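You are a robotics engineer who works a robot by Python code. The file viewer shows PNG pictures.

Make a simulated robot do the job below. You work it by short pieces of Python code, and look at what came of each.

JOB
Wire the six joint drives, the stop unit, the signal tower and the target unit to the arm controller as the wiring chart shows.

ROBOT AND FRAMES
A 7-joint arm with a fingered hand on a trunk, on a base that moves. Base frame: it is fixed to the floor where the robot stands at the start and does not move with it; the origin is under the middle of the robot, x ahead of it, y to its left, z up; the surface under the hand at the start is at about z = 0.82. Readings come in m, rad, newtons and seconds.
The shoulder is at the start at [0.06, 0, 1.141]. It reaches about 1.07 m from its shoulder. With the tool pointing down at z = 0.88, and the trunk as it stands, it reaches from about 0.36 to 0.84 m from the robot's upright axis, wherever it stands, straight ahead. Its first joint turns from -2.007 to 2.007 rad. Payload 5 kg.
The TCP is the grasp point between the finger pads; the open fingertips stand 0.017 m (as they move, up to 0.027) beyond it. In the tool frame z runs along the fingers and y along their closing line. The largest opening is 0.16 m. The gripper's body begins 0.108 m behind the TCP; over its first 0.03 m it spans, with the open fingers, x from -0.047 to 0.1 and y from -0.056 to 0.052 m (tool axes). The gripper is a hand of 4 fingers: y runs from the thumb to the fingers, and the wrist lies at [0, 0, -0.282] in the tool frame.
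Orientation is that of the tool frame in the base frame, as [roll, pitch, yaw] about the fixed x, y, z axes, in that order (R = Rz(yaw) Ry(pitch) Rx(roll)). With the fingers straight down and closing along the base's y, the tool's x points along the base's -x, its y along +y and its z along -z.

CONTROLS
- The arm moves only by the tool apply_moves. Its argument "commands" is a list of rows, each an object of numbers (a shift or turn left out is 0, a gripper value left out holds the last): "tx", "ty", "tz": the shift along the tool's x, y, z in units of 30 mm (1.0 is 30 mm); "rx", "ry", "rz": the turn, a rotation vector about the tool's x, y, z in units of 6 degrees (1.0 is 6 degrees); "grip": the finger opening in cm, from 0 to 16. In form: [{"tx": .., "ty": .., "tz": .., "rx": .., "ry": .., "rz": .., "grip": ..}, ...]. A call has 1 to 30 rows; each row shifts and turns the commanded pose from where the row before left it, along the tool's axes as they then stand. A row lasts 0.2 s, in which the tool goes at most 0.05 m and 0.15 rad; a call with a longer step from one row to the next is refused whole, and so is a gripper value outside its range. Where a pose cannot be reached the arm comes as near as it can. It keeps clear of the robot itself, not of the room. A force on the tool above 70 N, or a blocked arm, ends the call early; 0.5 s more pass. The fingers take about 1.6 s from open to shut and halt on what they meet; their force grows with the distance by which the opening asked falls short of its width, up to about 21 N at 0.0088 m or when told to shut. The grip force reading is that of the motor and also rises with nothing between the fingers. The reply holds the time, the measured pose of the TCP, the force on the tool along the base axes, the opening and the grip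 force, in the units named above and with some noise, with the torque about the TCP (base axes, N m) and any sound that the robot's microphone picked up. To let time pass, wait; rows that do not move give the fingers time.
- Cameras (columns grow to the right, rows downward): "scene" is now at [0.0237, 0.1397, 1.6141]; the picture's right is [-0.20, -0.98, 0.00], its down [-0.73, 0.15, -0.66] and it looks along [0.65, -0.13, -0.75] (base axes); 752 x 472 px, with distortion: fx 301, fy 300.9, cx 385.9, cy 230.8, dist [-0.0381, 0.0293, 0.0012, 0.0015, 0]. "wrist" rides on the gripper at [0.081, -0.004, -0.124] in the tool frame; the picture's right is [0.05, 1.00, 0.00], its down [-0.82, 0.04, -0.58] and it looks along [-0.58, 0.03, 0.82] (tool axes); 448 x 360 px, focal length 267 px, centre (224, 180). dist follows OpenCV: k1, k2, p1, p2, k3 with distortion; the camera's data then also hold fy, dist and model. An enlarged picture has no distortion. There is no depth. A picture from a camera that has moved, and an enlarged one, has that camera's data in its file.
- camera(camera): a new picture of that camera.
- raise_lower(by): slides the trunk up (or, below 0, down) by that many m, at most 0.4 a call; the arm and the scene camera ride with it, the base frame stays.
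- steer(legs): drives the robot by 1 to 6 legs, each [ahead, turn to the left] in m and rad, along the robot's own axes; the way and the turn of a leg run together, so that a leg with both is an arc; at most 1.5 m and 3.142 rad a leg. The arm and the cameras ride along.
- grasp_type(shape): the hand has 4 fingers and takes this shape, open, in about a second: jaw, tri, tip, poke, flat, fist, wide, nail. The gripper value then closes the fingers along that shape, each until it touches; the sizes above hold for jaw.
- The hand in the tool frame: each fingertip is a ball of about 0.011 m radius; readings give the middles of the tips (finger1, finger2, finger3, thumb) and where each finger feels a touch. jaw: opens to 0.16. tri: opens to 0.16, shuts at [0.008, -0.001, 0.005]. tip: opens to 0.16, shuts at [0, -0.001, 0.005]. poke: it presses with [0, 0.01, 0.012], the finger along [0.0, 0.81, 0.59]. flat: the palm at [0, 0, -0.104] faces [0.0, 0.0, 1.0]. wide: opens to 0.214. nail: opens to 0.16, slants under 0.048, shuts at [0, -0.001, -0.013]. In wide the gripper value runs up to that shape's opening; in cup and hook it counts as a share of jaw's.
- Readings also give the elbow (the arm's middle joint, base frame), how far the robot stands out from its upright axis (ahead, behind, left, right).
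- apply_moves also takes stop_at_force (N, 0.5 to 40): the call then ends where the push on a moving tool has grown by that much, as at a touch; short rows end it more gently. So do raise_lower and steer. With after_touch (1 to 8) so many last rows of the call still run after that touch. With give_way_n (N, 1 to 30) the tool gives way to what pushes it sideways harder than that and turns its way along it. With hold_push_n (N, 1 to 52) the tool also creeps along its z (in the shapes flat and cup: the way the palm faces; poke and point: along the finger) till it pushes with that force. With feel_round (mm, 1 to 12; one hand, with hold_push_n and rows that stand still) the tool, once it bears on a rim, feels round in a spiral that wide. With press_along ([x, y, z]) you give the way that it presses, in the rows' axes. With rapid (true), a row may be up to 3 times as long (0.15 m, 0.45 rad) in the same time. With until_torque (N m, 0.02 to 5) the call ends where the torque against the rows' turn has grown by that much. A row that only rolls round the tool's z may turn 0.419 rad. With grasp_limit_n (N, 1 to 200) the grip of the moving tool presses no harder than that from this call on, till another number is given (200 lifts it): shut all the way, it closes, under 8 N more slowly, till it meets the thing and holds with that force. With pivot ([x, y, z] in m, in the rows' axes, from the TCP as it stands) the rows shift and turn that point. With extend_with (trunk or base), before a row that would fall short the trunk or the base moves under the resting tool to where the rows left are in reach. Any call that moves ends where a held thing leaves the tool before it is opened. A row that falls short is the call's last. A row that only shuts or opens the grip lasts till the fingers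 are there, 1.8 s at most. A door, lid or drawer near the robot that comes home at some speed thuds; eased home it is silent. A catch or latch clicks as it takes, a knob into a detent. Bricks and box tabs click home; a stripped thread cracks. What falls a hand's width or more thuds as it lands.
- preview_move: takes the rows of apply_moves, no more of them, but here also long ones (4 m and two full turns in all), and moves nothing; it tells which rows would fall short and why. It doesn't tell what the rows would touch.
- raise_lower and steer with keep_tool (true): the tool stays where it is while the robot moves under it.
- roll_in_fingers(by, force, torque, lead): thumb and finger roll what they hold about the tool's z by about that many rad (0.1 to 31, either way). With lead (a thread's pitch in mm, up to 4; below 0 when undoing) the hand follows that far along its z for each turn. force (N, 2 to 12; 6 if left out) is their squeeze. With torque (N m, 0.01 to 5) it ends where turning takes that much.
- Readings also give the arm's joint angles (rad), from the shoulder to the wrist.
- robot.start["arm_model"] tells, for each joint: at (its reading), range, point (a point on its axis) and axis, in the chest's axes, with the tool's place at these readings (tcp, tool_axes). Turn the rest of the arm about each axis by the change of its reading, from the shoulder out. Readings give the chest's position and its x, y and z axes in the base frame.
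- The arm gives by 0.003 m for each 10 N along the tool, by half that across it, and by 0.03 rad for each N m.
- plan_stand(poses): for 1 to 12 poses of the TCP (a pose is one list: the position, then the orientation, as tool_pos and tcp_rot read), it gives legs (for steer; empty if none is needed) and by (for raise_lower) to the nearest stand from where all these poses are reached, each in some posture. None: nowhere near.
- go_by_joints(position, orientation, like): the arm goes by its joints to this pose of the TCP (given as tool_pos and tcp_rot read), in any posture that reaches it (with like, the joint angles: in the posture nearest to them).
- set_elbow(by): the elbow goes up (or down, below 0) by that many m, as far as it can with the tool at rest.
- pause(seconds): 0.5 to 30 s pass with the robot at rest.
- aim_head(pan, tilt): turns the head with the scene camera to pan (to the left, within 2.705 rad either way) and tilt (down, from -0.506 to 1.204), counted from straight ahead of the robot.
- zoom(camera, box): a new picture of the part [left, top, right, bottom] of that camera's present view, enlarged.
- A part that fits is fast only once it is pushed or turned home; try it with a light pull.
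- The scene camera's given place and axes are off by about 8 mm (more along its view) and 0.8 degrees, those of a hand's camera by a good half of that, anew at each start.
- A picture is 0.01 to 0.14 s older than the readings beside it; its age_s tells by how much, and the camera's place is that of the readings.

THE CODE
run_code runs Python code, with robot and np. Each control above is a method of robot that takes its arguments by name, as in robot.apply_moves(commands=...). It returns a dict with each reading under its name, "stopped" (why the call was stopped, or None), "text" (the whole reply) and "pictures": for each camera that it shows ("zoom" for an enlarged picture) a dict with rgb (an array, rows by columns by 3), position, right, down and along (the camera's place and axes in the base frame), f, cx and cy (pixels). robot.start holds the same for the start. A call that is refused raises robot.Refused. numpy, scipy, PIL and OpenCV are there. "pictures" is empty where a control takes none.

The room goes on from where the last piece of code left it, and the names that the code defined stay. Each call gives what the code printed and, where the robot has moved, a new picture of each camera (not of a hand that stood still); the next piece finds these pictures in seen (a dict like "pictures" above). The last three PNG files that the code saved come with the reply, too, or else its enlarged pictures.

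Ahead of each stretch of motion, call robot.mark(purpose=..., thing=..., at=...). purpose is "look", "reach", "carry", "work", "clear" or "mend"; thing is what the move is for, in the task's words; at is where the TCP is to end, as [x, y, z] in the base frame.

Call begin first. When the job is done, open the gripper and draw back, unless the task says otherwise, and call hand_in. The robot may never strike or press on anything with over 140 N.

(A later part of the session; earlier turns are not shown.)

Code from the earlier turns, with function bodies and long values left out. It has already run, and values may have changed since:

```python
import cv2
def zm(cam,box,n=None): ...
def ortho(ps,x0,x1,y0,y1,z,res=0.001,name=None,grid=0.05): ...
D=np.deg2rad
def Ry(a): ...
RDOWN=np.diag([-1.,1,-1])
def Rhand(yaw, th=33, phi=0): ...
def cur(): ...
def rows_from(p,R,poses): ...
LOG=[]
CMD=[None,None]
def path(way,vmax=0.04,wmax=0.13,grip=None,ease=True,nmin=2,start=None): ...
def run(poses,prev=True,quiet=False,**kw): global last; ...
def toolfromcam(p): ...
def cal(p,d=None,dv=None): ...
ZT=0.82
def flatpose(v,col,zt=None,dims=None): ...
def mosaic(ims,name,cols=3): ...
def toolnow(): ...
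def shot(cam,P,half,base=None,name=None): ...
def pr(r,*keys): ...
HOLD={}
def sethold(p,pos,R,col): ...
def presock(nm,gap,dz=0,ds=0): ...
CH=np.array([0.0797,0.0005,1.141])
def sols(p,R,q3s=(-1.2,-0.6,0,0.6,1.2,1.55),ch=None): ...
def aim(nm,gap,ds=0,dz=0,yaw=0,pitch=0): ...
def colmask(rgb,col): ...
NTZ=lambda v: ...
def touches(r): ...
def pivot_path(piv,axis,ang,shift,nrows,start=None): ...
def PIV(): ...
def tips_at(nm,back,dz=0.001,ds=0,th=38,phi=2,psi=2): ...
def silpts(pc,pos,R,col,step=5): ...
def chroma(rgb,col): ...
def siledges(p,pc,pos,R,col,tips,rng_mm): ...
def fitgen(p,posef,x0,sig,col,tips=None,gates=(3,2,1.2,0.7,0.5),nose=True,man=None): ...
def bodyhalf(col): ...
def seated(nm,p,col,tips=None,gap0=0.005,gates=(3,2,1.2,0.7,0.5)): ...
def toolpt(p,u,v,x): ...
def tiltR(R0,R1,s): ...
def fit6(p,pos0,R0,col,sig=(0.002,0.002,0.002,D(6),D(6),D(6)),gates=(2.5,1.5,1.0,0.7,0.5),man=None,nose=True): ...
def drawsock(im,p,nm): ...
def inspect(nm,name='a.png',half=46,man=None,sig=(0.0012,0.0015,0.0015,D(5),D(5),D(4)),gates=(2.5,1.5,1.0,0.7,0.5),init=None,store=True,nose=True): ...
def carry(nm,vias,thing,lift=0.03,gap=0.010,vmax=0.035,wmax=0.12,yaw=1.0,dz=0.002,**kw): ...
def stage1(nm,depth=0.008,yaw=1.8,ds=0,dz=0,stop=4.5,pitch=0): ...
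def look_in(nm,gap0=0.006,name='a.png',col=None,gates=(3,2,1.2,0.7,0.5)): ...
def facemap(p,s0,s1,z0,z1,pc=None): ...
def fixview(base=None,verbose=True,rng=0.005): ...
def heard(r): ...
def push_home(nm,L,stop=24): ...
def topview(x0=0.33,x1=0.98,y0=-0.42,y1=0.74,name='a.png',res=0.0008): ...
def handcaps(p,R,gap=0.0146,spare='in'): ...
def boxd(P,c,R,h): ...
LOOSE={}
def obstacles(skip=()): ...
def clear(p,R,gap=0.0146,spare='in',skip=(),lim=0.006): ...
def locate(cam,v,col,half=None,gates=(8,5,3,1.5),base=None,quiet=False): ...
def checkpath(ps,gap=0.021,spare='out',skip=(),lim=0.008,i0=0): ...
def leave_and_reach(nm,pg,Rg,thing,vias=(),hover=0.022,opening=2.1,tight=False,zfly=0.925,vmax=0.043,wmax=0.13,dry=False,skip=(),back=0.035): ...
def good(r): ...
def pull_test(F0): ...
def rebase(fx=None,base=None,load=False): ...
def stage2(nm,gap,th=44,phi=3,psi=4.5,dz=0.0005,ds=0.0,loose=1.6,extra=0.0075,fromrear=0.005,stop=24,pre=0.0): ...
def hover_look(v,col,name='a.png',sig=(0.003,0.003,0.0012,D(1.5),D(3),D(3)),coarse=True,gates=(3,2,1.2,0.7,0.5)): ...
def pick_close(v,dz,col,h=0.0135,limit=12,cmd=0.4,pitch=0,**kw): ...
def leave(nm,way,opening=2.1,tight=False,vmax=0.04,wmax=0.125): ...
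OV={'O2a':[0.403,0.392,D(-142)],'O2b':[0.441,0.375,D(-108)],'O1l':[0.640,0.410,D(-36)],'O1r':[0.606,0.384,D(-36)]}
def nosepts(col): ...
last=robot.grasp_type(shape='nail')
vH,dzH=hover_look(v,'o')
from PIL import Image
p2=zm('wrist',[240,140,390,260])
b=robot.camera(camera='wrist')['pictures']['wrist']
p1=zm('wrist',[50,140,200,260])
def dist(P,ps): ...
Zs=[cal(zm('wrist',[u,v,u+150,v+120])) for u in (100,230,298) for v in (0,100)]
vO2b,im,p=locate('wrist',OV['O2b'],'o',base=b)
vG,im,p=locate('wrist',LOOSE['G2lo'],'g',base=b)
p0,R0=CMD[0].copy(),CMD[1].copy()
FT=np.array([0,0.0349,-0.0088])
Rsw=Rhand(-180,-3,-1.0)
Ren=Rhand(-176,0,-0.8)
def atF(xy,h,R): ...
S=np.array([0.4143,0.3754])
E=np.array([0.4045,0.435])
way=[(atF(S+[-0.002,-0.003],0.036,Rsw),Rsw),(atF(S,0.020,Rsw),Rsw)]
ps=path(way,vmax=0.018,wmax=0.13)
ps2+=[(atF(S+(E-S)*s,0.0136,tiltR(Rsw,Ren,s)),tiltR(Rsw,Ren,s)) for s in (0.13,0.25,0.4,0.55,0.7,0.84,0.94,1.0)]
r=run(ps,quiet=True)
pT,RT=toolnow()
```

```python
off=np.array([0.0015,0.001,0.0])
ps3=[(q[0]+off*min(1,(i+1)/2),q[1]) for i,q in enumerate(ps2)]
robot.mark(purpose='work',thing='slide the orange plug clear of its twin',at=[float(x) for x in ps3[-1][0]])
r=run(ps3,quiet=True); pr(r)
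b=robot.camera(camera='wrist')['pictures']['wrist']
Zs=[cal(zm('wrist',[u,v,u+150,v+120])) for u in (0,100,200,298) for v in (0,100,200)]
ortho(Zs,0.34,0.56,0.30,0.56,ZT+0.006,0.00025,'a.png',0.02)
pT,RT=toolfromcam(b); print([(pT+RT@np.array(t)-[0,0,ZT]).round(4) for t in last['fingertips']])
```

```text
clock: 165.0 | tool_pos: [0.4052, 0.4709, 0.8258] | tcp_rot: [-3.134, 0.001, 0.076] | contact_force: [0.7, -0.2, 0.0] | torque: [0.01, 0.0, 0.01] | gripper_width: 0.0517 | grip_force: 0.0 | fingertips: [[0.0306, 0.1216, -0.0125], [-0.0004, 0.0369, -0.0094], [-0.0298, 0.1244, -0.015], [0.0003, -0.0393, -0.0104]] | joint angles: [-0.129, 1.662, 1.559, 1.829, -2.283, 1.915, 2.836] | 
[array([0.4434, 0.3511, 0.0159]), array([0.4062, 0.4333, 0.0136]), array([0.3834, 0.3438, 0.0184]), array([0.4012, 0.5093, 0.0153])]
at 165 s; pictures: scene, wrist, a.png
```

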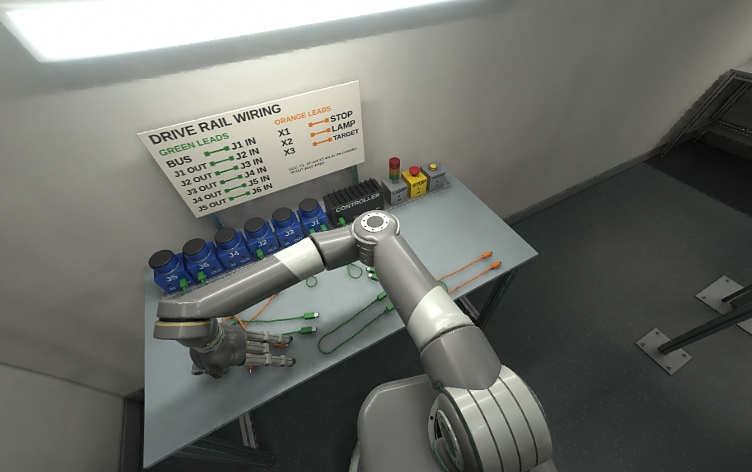

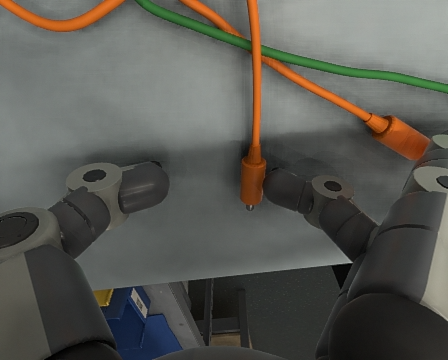

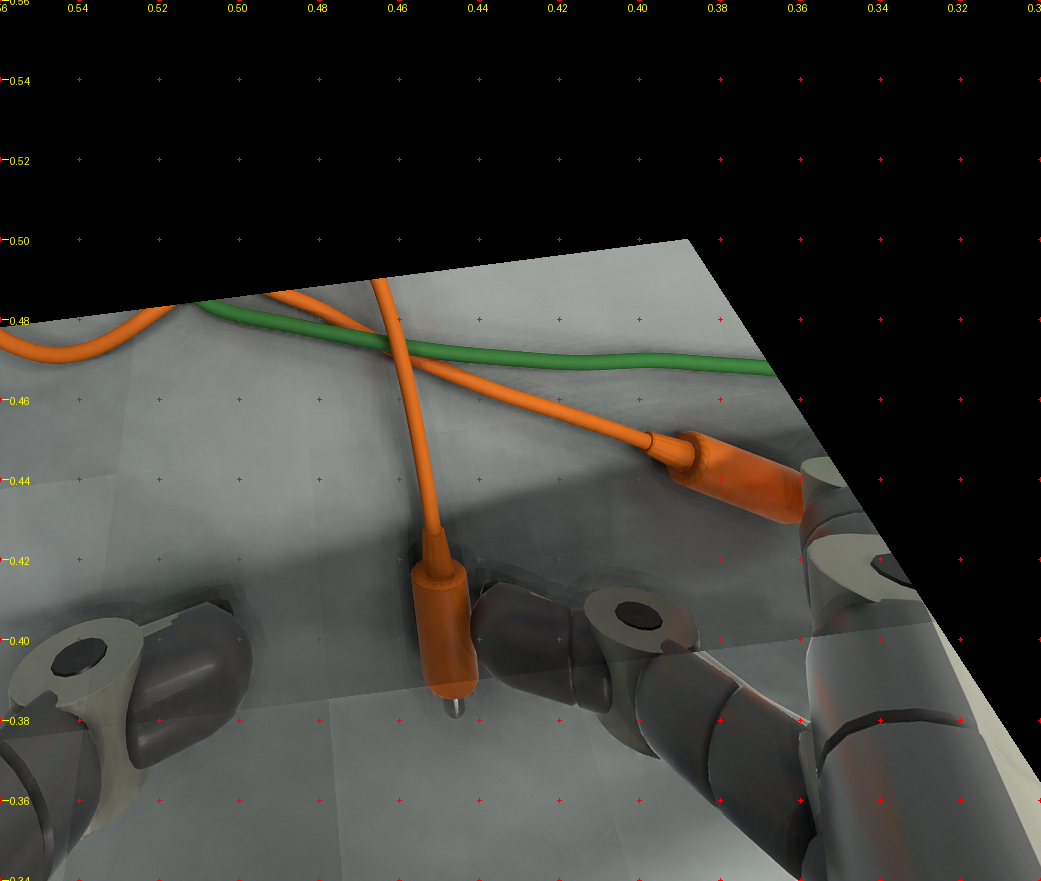

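```python
v3,dz3=hover_look(np.array([0.405,0.448,D(-172)]),'o')
rebase(); p0,R0=CMD[0].copy(),CMD[1].copy(); print(p0)
d=np.array([np.cos(v3[2]),np.sin(v3[2])]); Q=v3[:2]-d*0.0092
Rg=Rhand(-179,0,0); pg=np.array([Q[0]-0.0005,Q[1]+0.0095,ZT+0.0035])
ps=path([(pg,Rg)],vmax=0.005,wmax=0.05,grip=(5.2,2.2,0,0.8))
print(len(ps),pg)
robot.mark(purpose='reach',thing='orange lead for X1 and STOP',at=[float(x) for x in pg])
r=run(ps+[(pg,Rg,2.2)],quiet=True); pr(r)
b=robot.camera(camera='wrist')['pictures']['wrist']; pT,RT=toolfromcam(b)
v4,dz4=hover_look(np.array([v3[0],v3[1]+0.007,D(-176)]),'o')
pos,R=flatpose(v4,'o'); print('tips in plug frame',[(R.T@(pT+RT@np.array(t)-pos)*1000).round(1) for t in last['fingertips']])
p=zm('wrist',[130,120,330,260]); Image.fromarray(cv2.resize(p['rgb'],None,fx=2.5,fy=2.5)).save('b.png')
```

```text
plug [0.4038 0.4488] shift mm [-1.2  0.8] dz mm -1.2 roll,pitch [-0.1  1.9] yaw -173.3 (was -172.0) rms 0.07 sd [0.4 0.1 0.6]
[0.4038 0.4701 0.8267]
5 [0.4124 0.4594 0.8257]
clock: 166.8 | tool_pos: [0.4137, 0.4584, 0.8254] | tcp_rot: [-3.14, 0.0, 0.017] | contact_force: [-0.1, -0.4, 0.3] | torque: [0.01, 0.0, 0.02] | gripper_width: 0.0226 | grip_force: 0.0 | fingertips: [[0.03, 0.1212, -0.0099], [0.0001, 0.0203, -0.0114], [-0.0296, 0.1256, -0.0154], [0.0003, -0.0247, -0.0138]] | joint angles: [-0.101, 1.672, 1.564, 1.84, -2.299, 1.937, 2.864] | 
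plug [0.3999 0.4527] shift mm [-3.9 -3.1] dz mm 0.2 roll,pitch [0.  2.5] yaw -174.3 (was -176.0) rms 0.08 sd [0.6 0.1 0.8]
tips in plug frame [array([-32.9, 117.1,   8.3]), array([-11.2,  14.1,  10.1]), array([ 26.8, 116.7,  14. ]), array([-15. , -30.7,  12.6])]
at 167 s; pictures: scene, wrist, a.png, b.png
```

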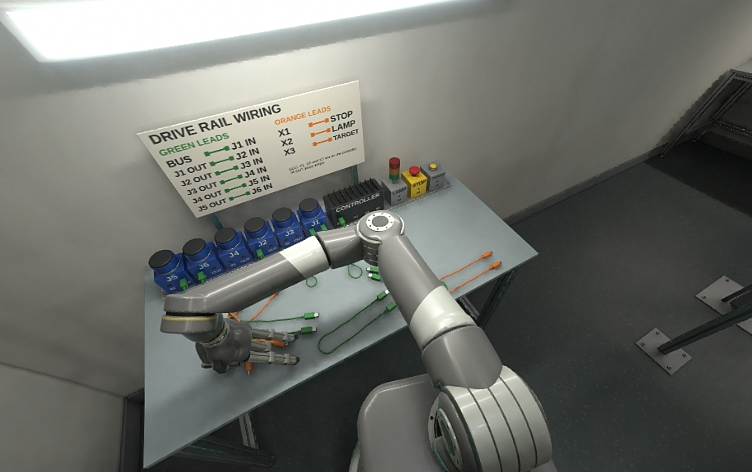

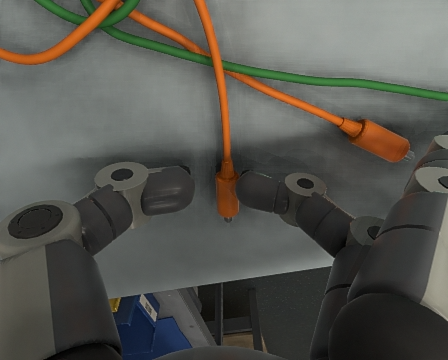

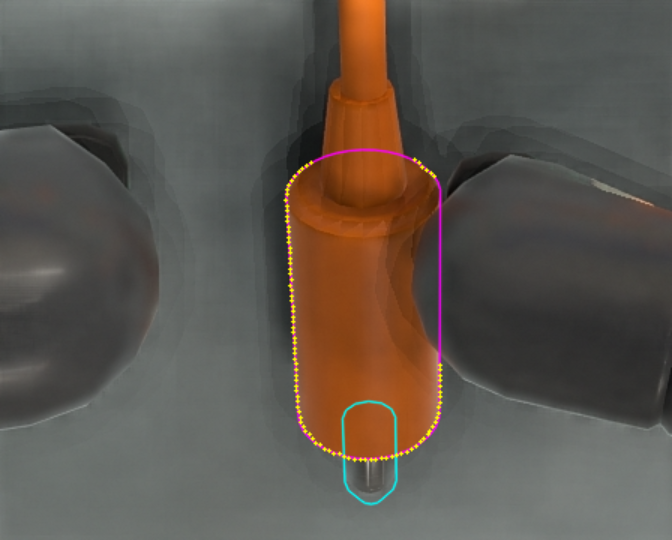

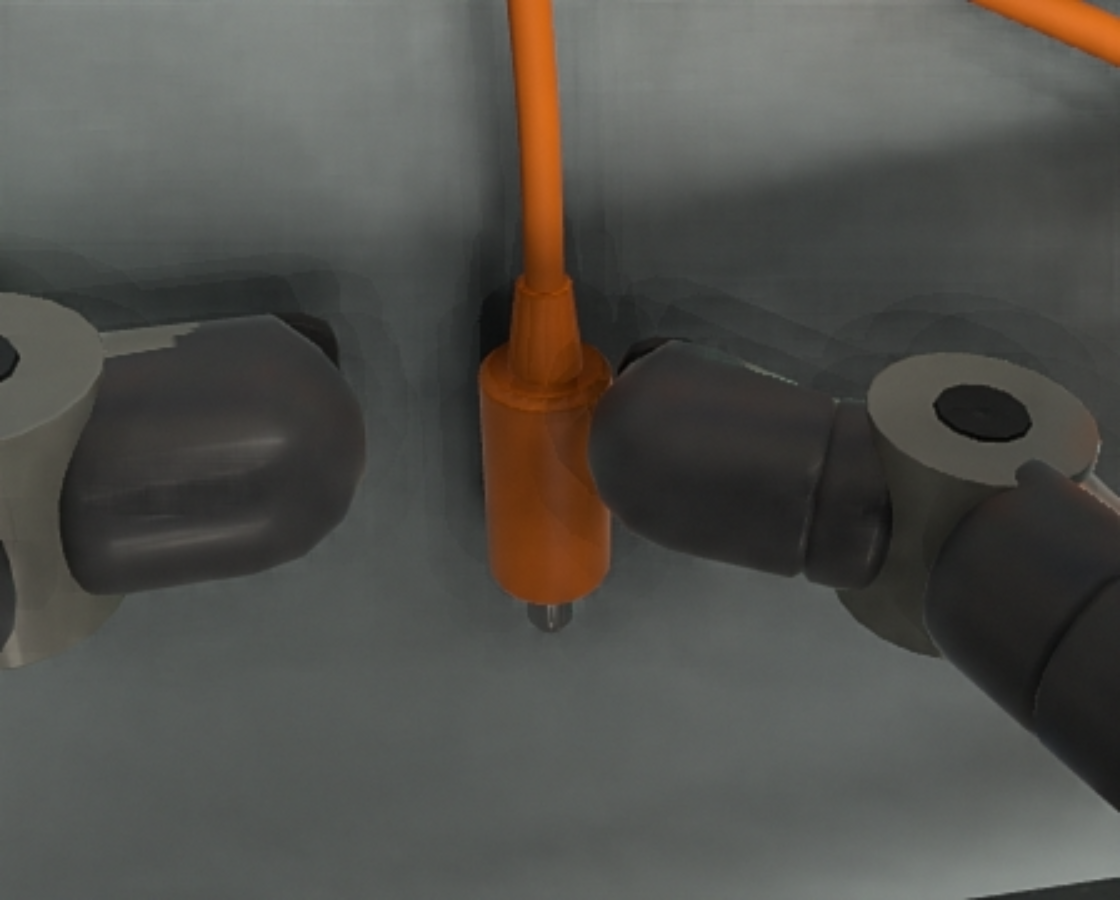

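```python
p0,R0=CMD[0].copy(),CMD[1].copy()
p1=p0+[-0.0025,-0.001,-0.002]
robot.mark(purpose='reach',thing='orange lead for X1 and STOP',at=[float(x) for x in p1])
r=run([(p1,R0)]*5+[(p1,R0,0.0)],hold_push_n=3,grasp_limit_n=9,quiet=True,prev=False); pr(r)
r1=r
CMD[0],CMD[1]=cur()[0],R0
p0=CMD[0].copy()
robot.mark(purpose='carry',thing='orange lead out of the heap',at=[float(x) for x in p0+[0,0,0.03]])
r=run([(p0+[0,0,z],R0) for z in (0.006,0.014,0.022,0.028)],quiet=True,prev=False); pr(r)
p=zm('wrist',[150,130,300,250]); Image.fromarray(cv2.resize(p['rgb'],None,fx=2.5,fy=2.5)).save('b.png')
p=shot('scene',cur()[0],45); Image.fromarray(cv2.resize(p['rgb'],None,fx=1.5,fy=1.5)).save('a.png')
```

```text
clock: 169.6 | tool_pos: [0.411, 0.4584, 0.8192] | tcp_rot: [3.13, 0.0, 0.016] | contact_force: [-0.2, -1.8, 4.7] | mean force: [0.03, -0.74, 1.58] | torque: [-0.65, 0.01, 0.01] | gripper_width: 0.0096 | grip_force: 8.8 | fingertips: [[0.0305, 0.1173, -0.0078], [0.0003, 0.0129, -0.0133], [-0.0301, 0.1175, -0.008], [-0.0001, -0.0187, -0.0157]] | touch: [[0.0304, 0.1167, 0.0007], [0.0001, 0.0046, -0.0098], [-0.0292, 0.117, 0.0008], [0.0014, -0.0086, -0.0123]] | joint angles: [-0.11, 1.674, 1.55, 1.836, -2.3, 1.937, 2.871] | 
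clock: 170.9 | tool_pos: [0.4115, 0.4589, 0.8471] | tcp_rot: [-3.137, 0.002, 0.018] | contact_force: [-0.3, -0.5, -1.1] | torque: [-0.01, -0.01, 0.04] | gripper_width: 0.008 | grip_force: 9.5 | fingertips: [[0.0305, 0.1063, -0.0014], [0.0, 0.0125, -0.0128], [-0.0301, 0.0954, 0.0039], [-0.0001, -0.0187, -0.0157]] | touch: [-, [-0.0004, 0.0049, -0.0099], -, [0.0006, -0.0076, -0.0109]] | joint angles: [-0.099, 1.639, 1.587, 1.852, -2.269, 1.951, 2.869] |
at 171 s; pictures: scene, wrist, b.png, a.png
```

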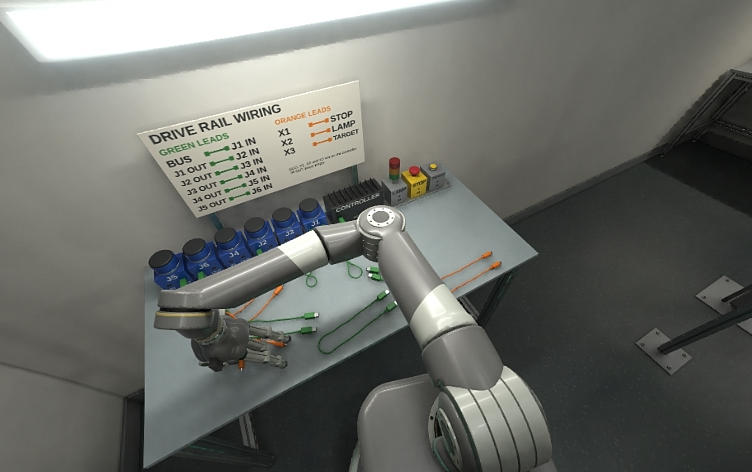

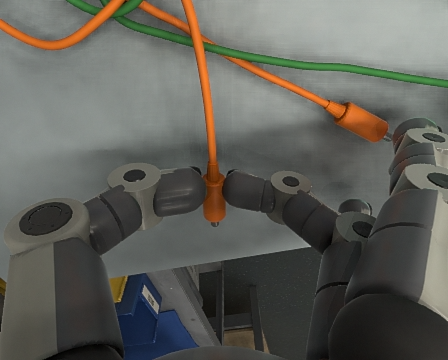

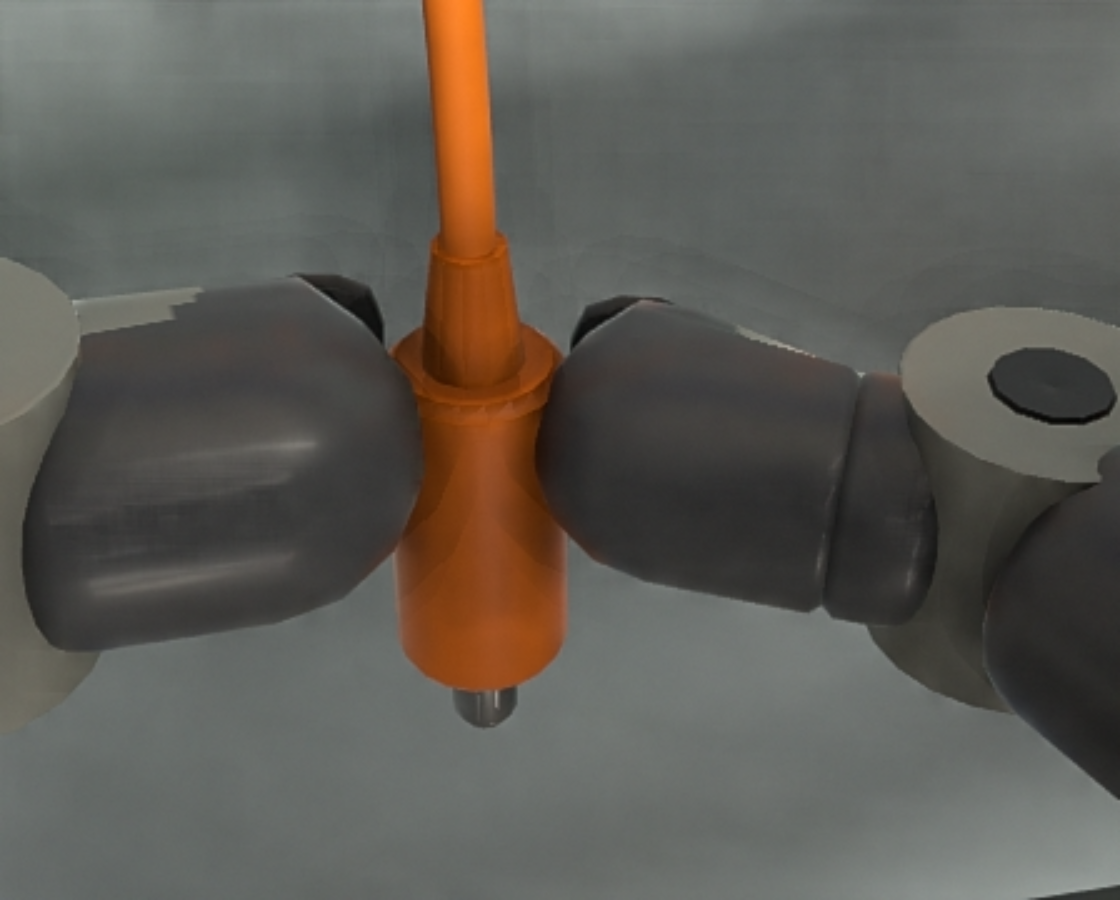

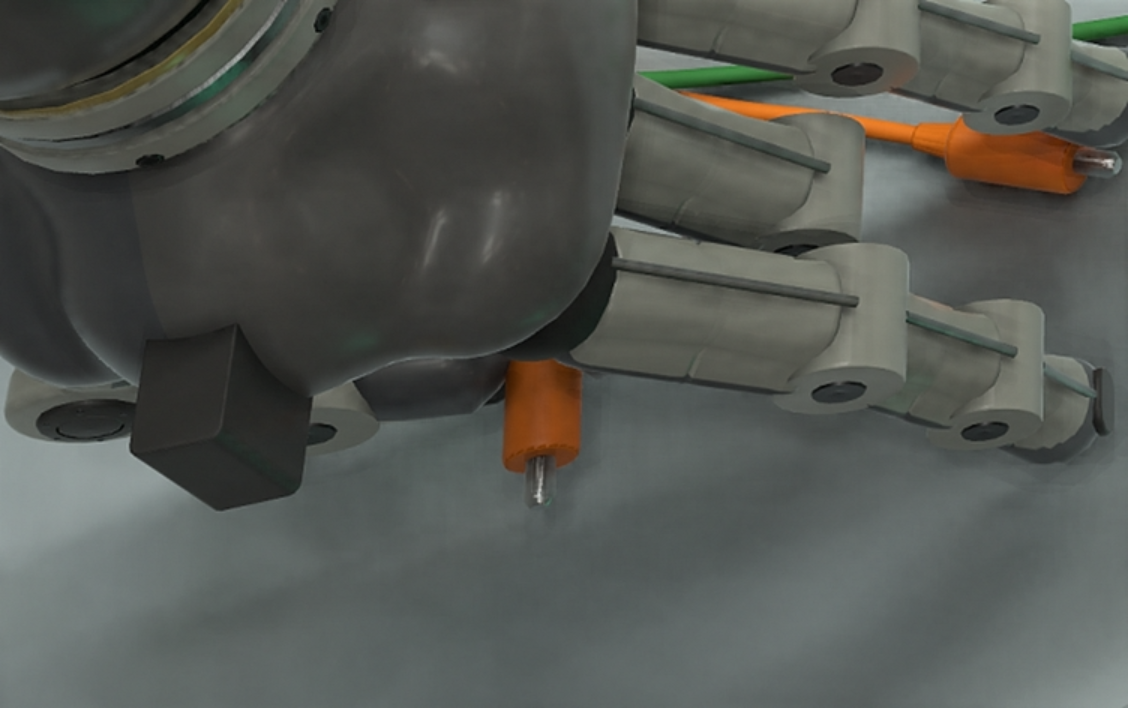

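```python
def holdlook(col='o',name='a.png',t0=None,R0=None,sig=(0.003,0.0015,0.001,D(1),D(5),D(5)),store=True):
    base=robot.camera(camera='wrist')['pictures']['wrist']; pT,RT=toolfromcam(base)
    t0=HOLD['t'] if t0 is None else t0; R0=HOLD['R'] if R0 is None else R0
    pos0=pT+RT@t0; p=shot('wrist',pos0,45,base)
    pos,R,im=fit6(p,pos0,RT@R0,col,sig=sig,gates=(3,2,1.2,0.7,0.5))
    if store: sethold(p,pos,R,col)
    tt=RT.T@(pos-pT); ax=RT.T@R[:,0]
    print('plug in tool mm',(tt*1000).round(1),'axis',ax.round(3),'tips in plug frame',[(R.T@(pT+RT@np.array(t)-pos)*1000).round(1) for t in last['fingertips'][1::2]])
    Image.fromarray(cv2.resize(im,None,fx=1.5,fy=1.5)).save(name); return pos,R
RP0=RDOWN.T.copy()
holdlook('o',t0=np.array([-0.008,-0.0015,-0.007]),R0=RP0)
rebase(); p0,R0=CMD[0].copy(),CMD[1].copy()
for th in (35,55,70):
  for yawE in (-10,17):
    way=[(np.array([0.45,0.485,0.92]),Rhand(-160,5,0)),(np.array([0.50,0.53,1.02]),Rhand(-110,15,0)),(np.array([0.52,0.545,1.17]),Rhand(-50,th*0.6,0)),(np.array([0.52,0.55,1.33]),Rhand(yawE,th,0))]
    ps=path(way,vmax=0.035,wmax=0.14)
    print(th,yawE,len(ps),robot.preview_move(commands=rows_from(p0,R0,ps[1::2]+[ps[-1]]))['text'][:400])
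print(np.linalg.norm(CH))
```

```text
fit6 shift [2.5 0.5 0.4] [-0.1 -4.   3.5] sd [0.7 0.1 0.9] [1.  2.  0.5] rms 0.10
plug in tool mm [-10.5  -1.   -7.4] axis [-0.996  0.061 -0.069] tips in plug frame [array([-9.3, 14.1,  6.2]), array([-10.9, -17.1,   9.1])]
35 -10 24 every row is in reach
fingertips at the last pose, as now bent (base frame): [[0.514, 0.659, 1.311], [0.516, 0.564, 1.338], [0.563, 0.639, 1.342], [0.509, 0.534, 1.34]]
35 17 27 every row is in reach
fingertips at the last pose, as now bent (base frame): [[0.466, 0.644, 1.311], [0.51, 0.56, 1.338], [0.518, 0.649, 1.342], [0.518, 0.53, 1.341]]
55 -10 25 every row is in reach
fingertips at the last pose, as now bent (base frame): [[0.522, 0.658, 1.303], [0.513, 0.565, 1.335], [0.557, 0.64, 1.35], [0.505, 0.535, 1.337]]
55 17 28 every row is in reach
fingertips at the last pose, as now bent (base frame): [[0.473, 0.646, 1.303], [0.507, 0.56, 1.335], [0.512, 0.647, 1.35], [0.514, 0.529, 1.337]]
70 -10 26 every row is in reach
fingertips at the last pose, as now bent (base frame): [[0.529, 0.656, 1.3], [0.512, 0.565, 1.332], [0.55, 0.642, 1.355], [0.503, 0.535, 1.333]]
70 17 29 every row is in reach
fingertips at the last pose, as now bent (base frame): [[0.479, 0.648, 1.3], [0.506, 0.559, 1.332], [0.506, 0.645, 1.355], [0.512, 0.529, 1.333]]
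1.1437802848449523
at 171 s; pictures: scene, wrist, a.png
```

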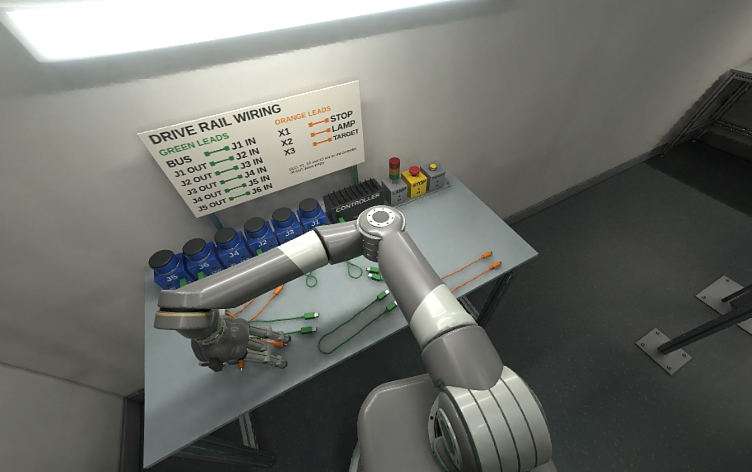

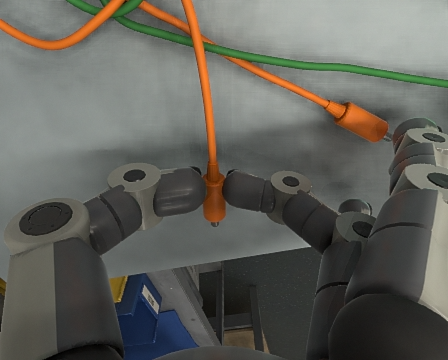

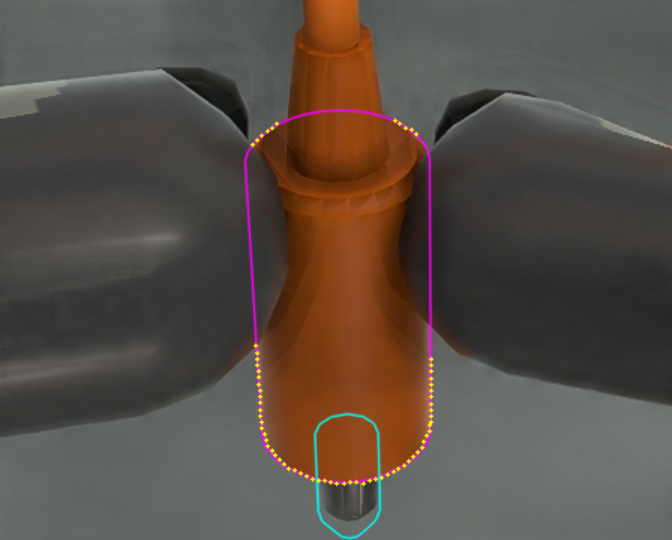

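```python
way=[(np.array([0.445,0.48,0.91]),Rhand(-163,5,0)),(np.array([0.49,0.52,0.985]),Rhand(-115,17,0)),(np.array([0.515,0.54,1.04]),Rhand(-70,32,0))]
ps=path(way,vmax=0.03,wmax=0.135); print(len(ps))
robot.mark(purpose='carry',thing='orange lead for X1 and STOP, up out of the heap',at=[0.515,0.54,1.04])
r=run(ps,quiet=True); pr(r)
holdlook('o',name='b.png')
base=robot.camera(camera='scene')['pictures']['scene']
shot('scene',[0.52,0.50,0.87],75,base,'a.png');
im=Image.open('a.png'); im.resize((im.width*2,im.height*2),Image.LANCZOS).save('a.png')
```

```text
18
clock: 175.2 | tool_pos: [0.5154, 0.5395, 1.0371] | tcp_rot: [3.134, 0.559, 1.92] | contact_force: [0.6, -0.4, -0.8] | torque: [0.01, 0.0, 0.02] | gripper_width: 0.0079 | grip_force: 8.9 | fingertips: [[0.0303, 0.0938, 0.004], [0.0, 0.0125, -0.0128], [-0.0301, 0.0954, 0.0039], [-0.0001, -0.0187, -0.0157]] | touch: [-, [0.0001, 0.0045, -0.0103], -, [-0.0001, -0.0081, -0.0104]] | joint angles: [-0.906, 1.141, 0.726, 0.654, -1.991, 2.531, -0.084] | 
fit6 shift [ 0.1 -0.2 -0.2] [ 0.1 -2.4 -0.2] sd [0.5 0.1 0.8] [1.  1.9 0.5] rms 0.10
plug in tool mm [-10.7  -1.1  -7.2] axis [-0.992  0.057 -0.111] tips in plug frame [array([-9.2, 14.2,  6.7]), array([-10.6, -17. ,   9.7])]
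at 175 s; pictures: scene, wrist, b.png, a.png
```

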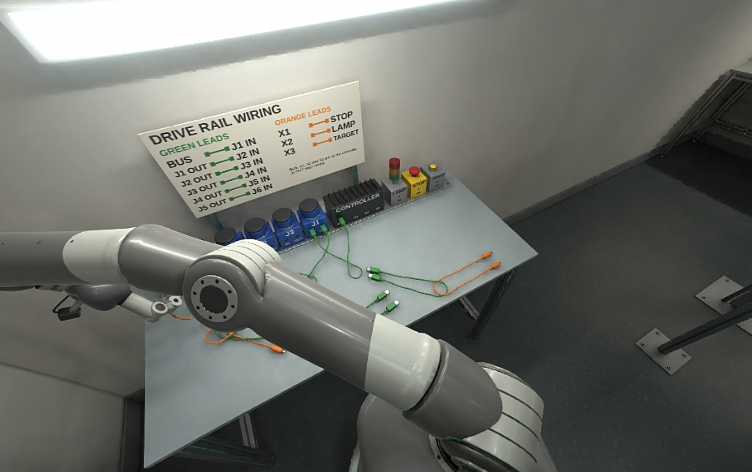

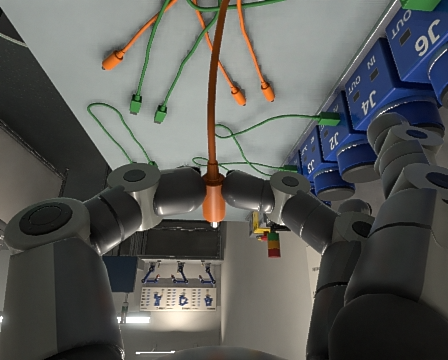

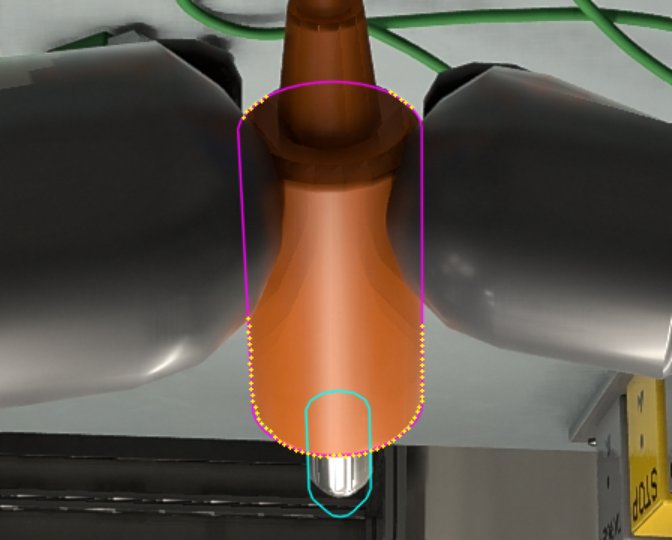

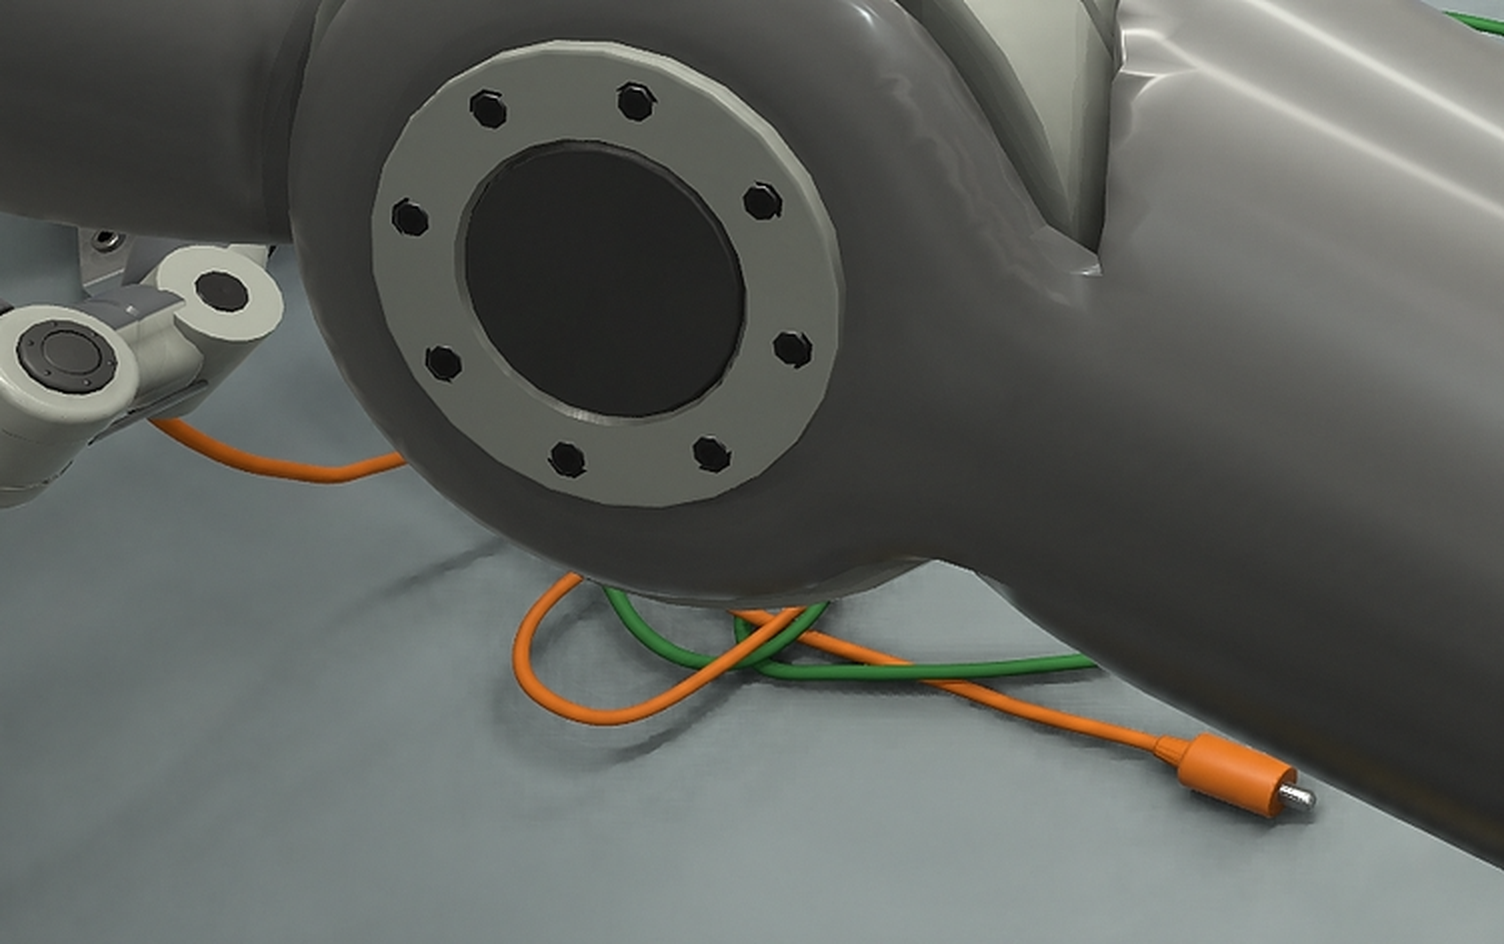

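```python
way=[(np.array([0.53,0.57,1.11]),Rhand(-30,45,0)),(np.array([0.54,0.59,1.20]),Rhand(0,55,0))]
ps=path(way,vmax=0.022,wmax=0.135); print(len(ps))
robot.mark(purpose='carry',thing='orange lead for X1 and STOP, up out of the heap',at=[0.54,0.59,1.20])
r=run(ps,quiet=True); pr(r)
base=robot.camera(camera='scene')['pictures']['scene']
p=shot('scene',[0.52,0.50,0.87],75,base); Image.fromarray(cv2.resize(p['rgb'],None,fx=2,fy=2)).save('a.png')
p=zm('wrist',[112,0,336,180]); Image.fromarray(cv2.resize(p['rgb'],None,fx=2,fy=2)).save('b.png')
```

```text
12
clock: 178.1 | tool_pos: [0.5398, 0.5895, 1.1975] | tcp_rot: [3.139, 0.966, -3.141] | contact_force: [0.6, -0.2, 0.7] | torque: [0.02, 0.0, 0.0] | gripper_width: 0.007 | grip_force: 8.8 | fingertips: [[0.0303, 0.0938, 0.004], [0.0001, 0.012, -0.0132], [-0.0301, 0.0954, 0.0039], [0.001, -0.0177, -0.0137]] | touch: [-, [-0.002, 0.0041, -0.0053], -, [0.0, -0.0087, -0.0083]] | joint angles: [-0.677, 0.737, 1.002, 1.389, -2.168, 1.868, -0.34] |
at 178 s; pictures: scene, wrist, a.png, b.png
```

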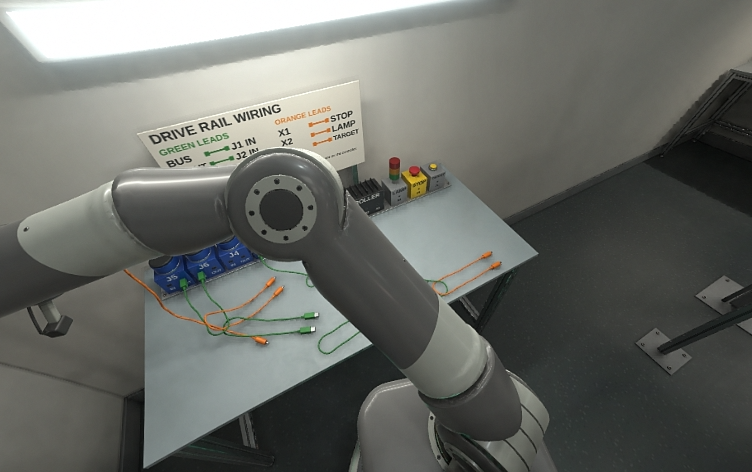

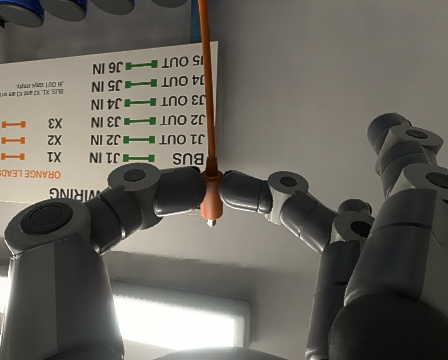

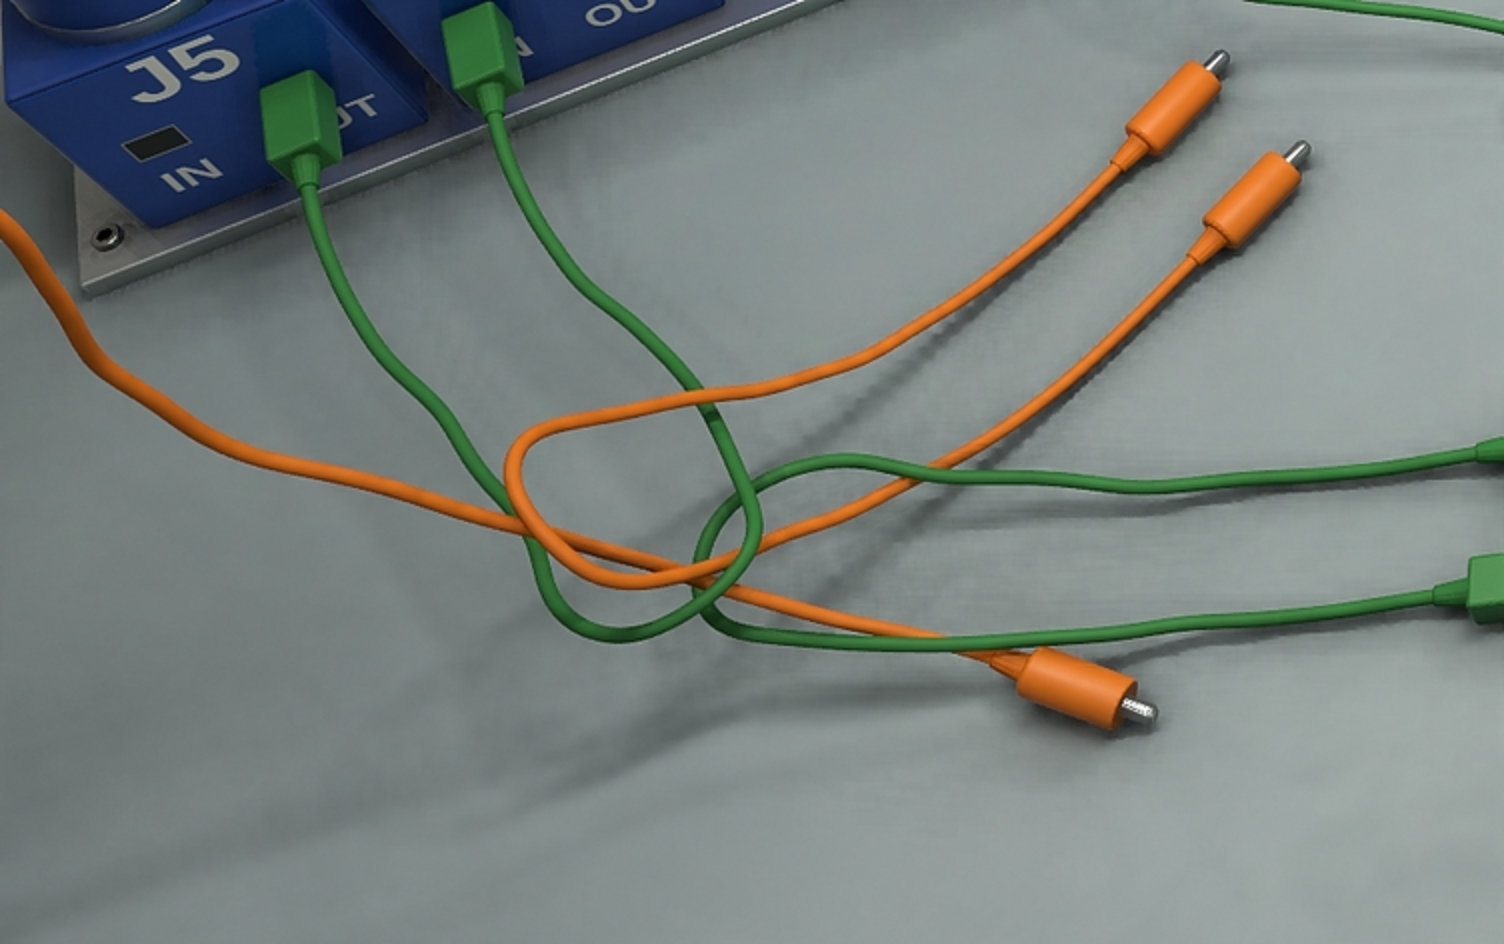

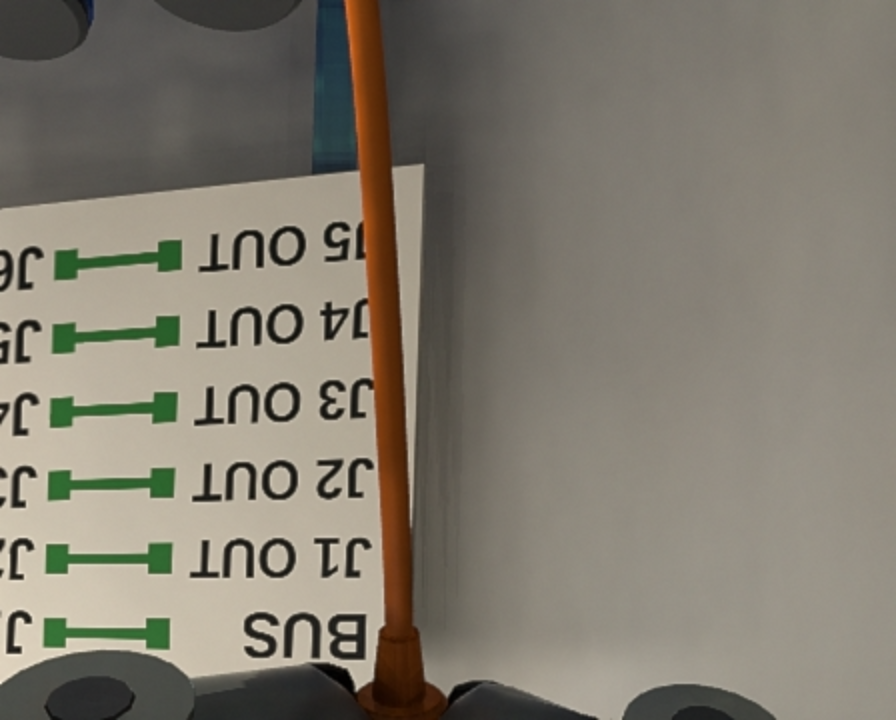

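```python
holdlook('o',name='b.png',sig=(0.003,0.0015,0.002,D(1),D(10),D(5)))
p=shot('wrist',cur()[0],40); Image.fromarray(cv2.resize(p['rgb'],None,fx=2,fy=2)).save('c.png')
p=zm('scene',[190,305,250,343]); Image.fromarray(cv2.resize(p['rgb'],None,fx=2,fy=2,interpolation=cv2.INTER_CUBIC)).save('a.png')
```

```text
fit6 shift [-1.2 -1.1 -0.9] [ 0.1 -2.2 -1.5] sd [0.7 0.1 1.3] [1.  3.2 0.6] rms 0.11
plug in tool mm [-9.6 -2.3 -6.2] axis [-0.988  0.03  -0.15 ] tips in plug frame [array([-8.1, 14.6,  8.3]), array([ -9.8, -15.1,   9.2])]
at 178 s; pictures: b.png, c.png, a.png
```

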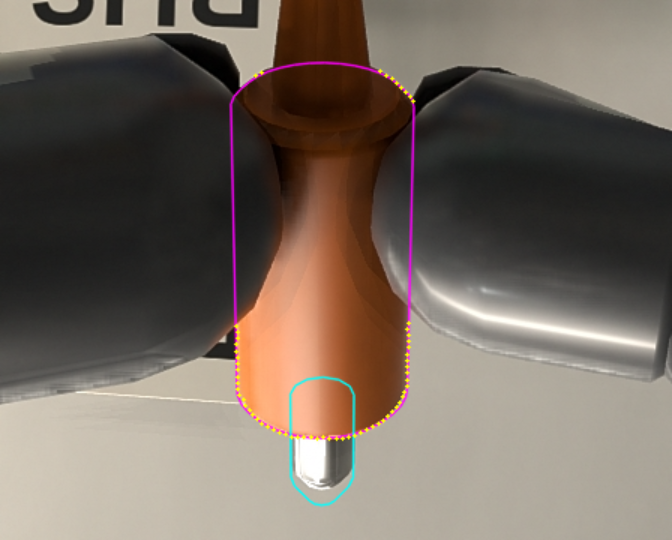

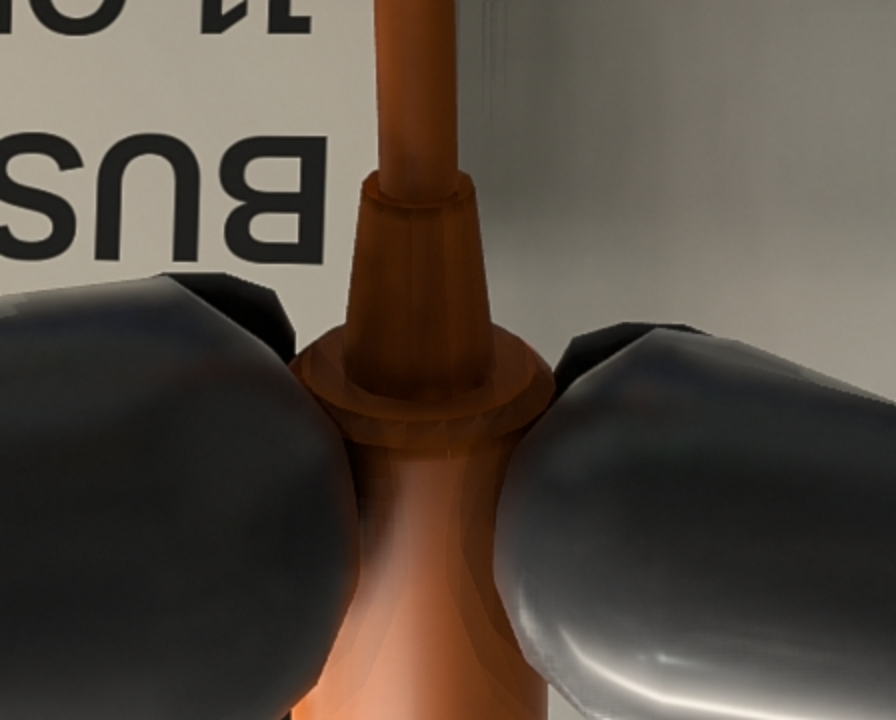

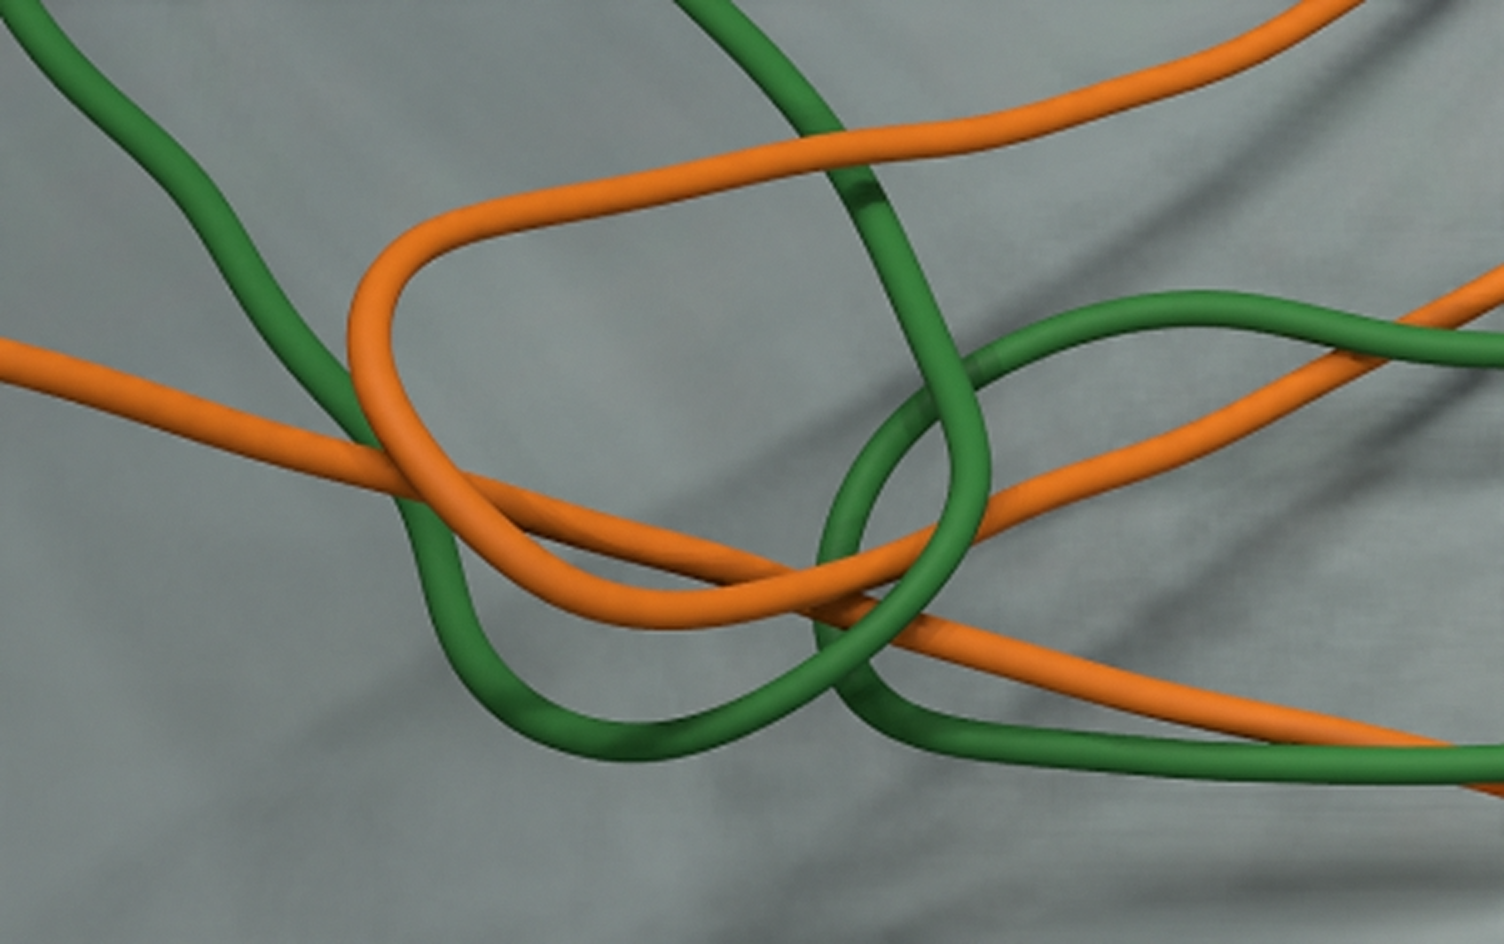

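```python
way=[(np.array([0.53,0.605,1.25]),Rhand(5,67,0)),(np.array([0.515,0.62,1.33]),Rhand(10,75,0))]
ps=path(way,vmax=0.016,wmax=0.1); print(len(ps))
robot.mark(purpose='carry',thing='orange lead for X1 and STOP, up out of the heap',at=[0.515,0.62,1.33])
r=run(ps,quiet=True); pr(r)
base=robot.camera(camera='scene')['pictures']['scene']
p=shot('scene',[0.52,0.52,0.9],85,base); Image.fromarray(cv2.resize(p['rgb'],None,fx=2,fy=2)).save('a.png')
p=shot('wrist',cur()[0],40); Image.fromarray(cv2.resize(p['rgb'],None,fx=1.5,fy=1.5)).save('b.png')
```

```text
11
clock: 180.8 | tool_pos: [0.515, 0.6198, 1.3281] | tcp_rot: [-3.136, 1.309, -2.965] | contact_force: [0.0, -0.2, 0.1] | torque: [0.01, -0.01, -0.02] | gripper_width: 0.0063 | grip_force: 10.2 | fingertips: [[0.0303, 0.0938, 0.004], [0.0006, 0.0123, -0.0115], [-0.0301, 0.0954, 0.0039], [0.001, -0.0177, -0.0137]] | touch: [-, [-0.0021, 0.0044, -0.0057], -, [0.0003, -0.0082, -0.0066]] | joint angles: [-0.75, 0.59, 0.949, 1.447, -2.367, 1.81, -0.36] |
at 182 s; pictures: scene, wrist, a.png, b.png
```

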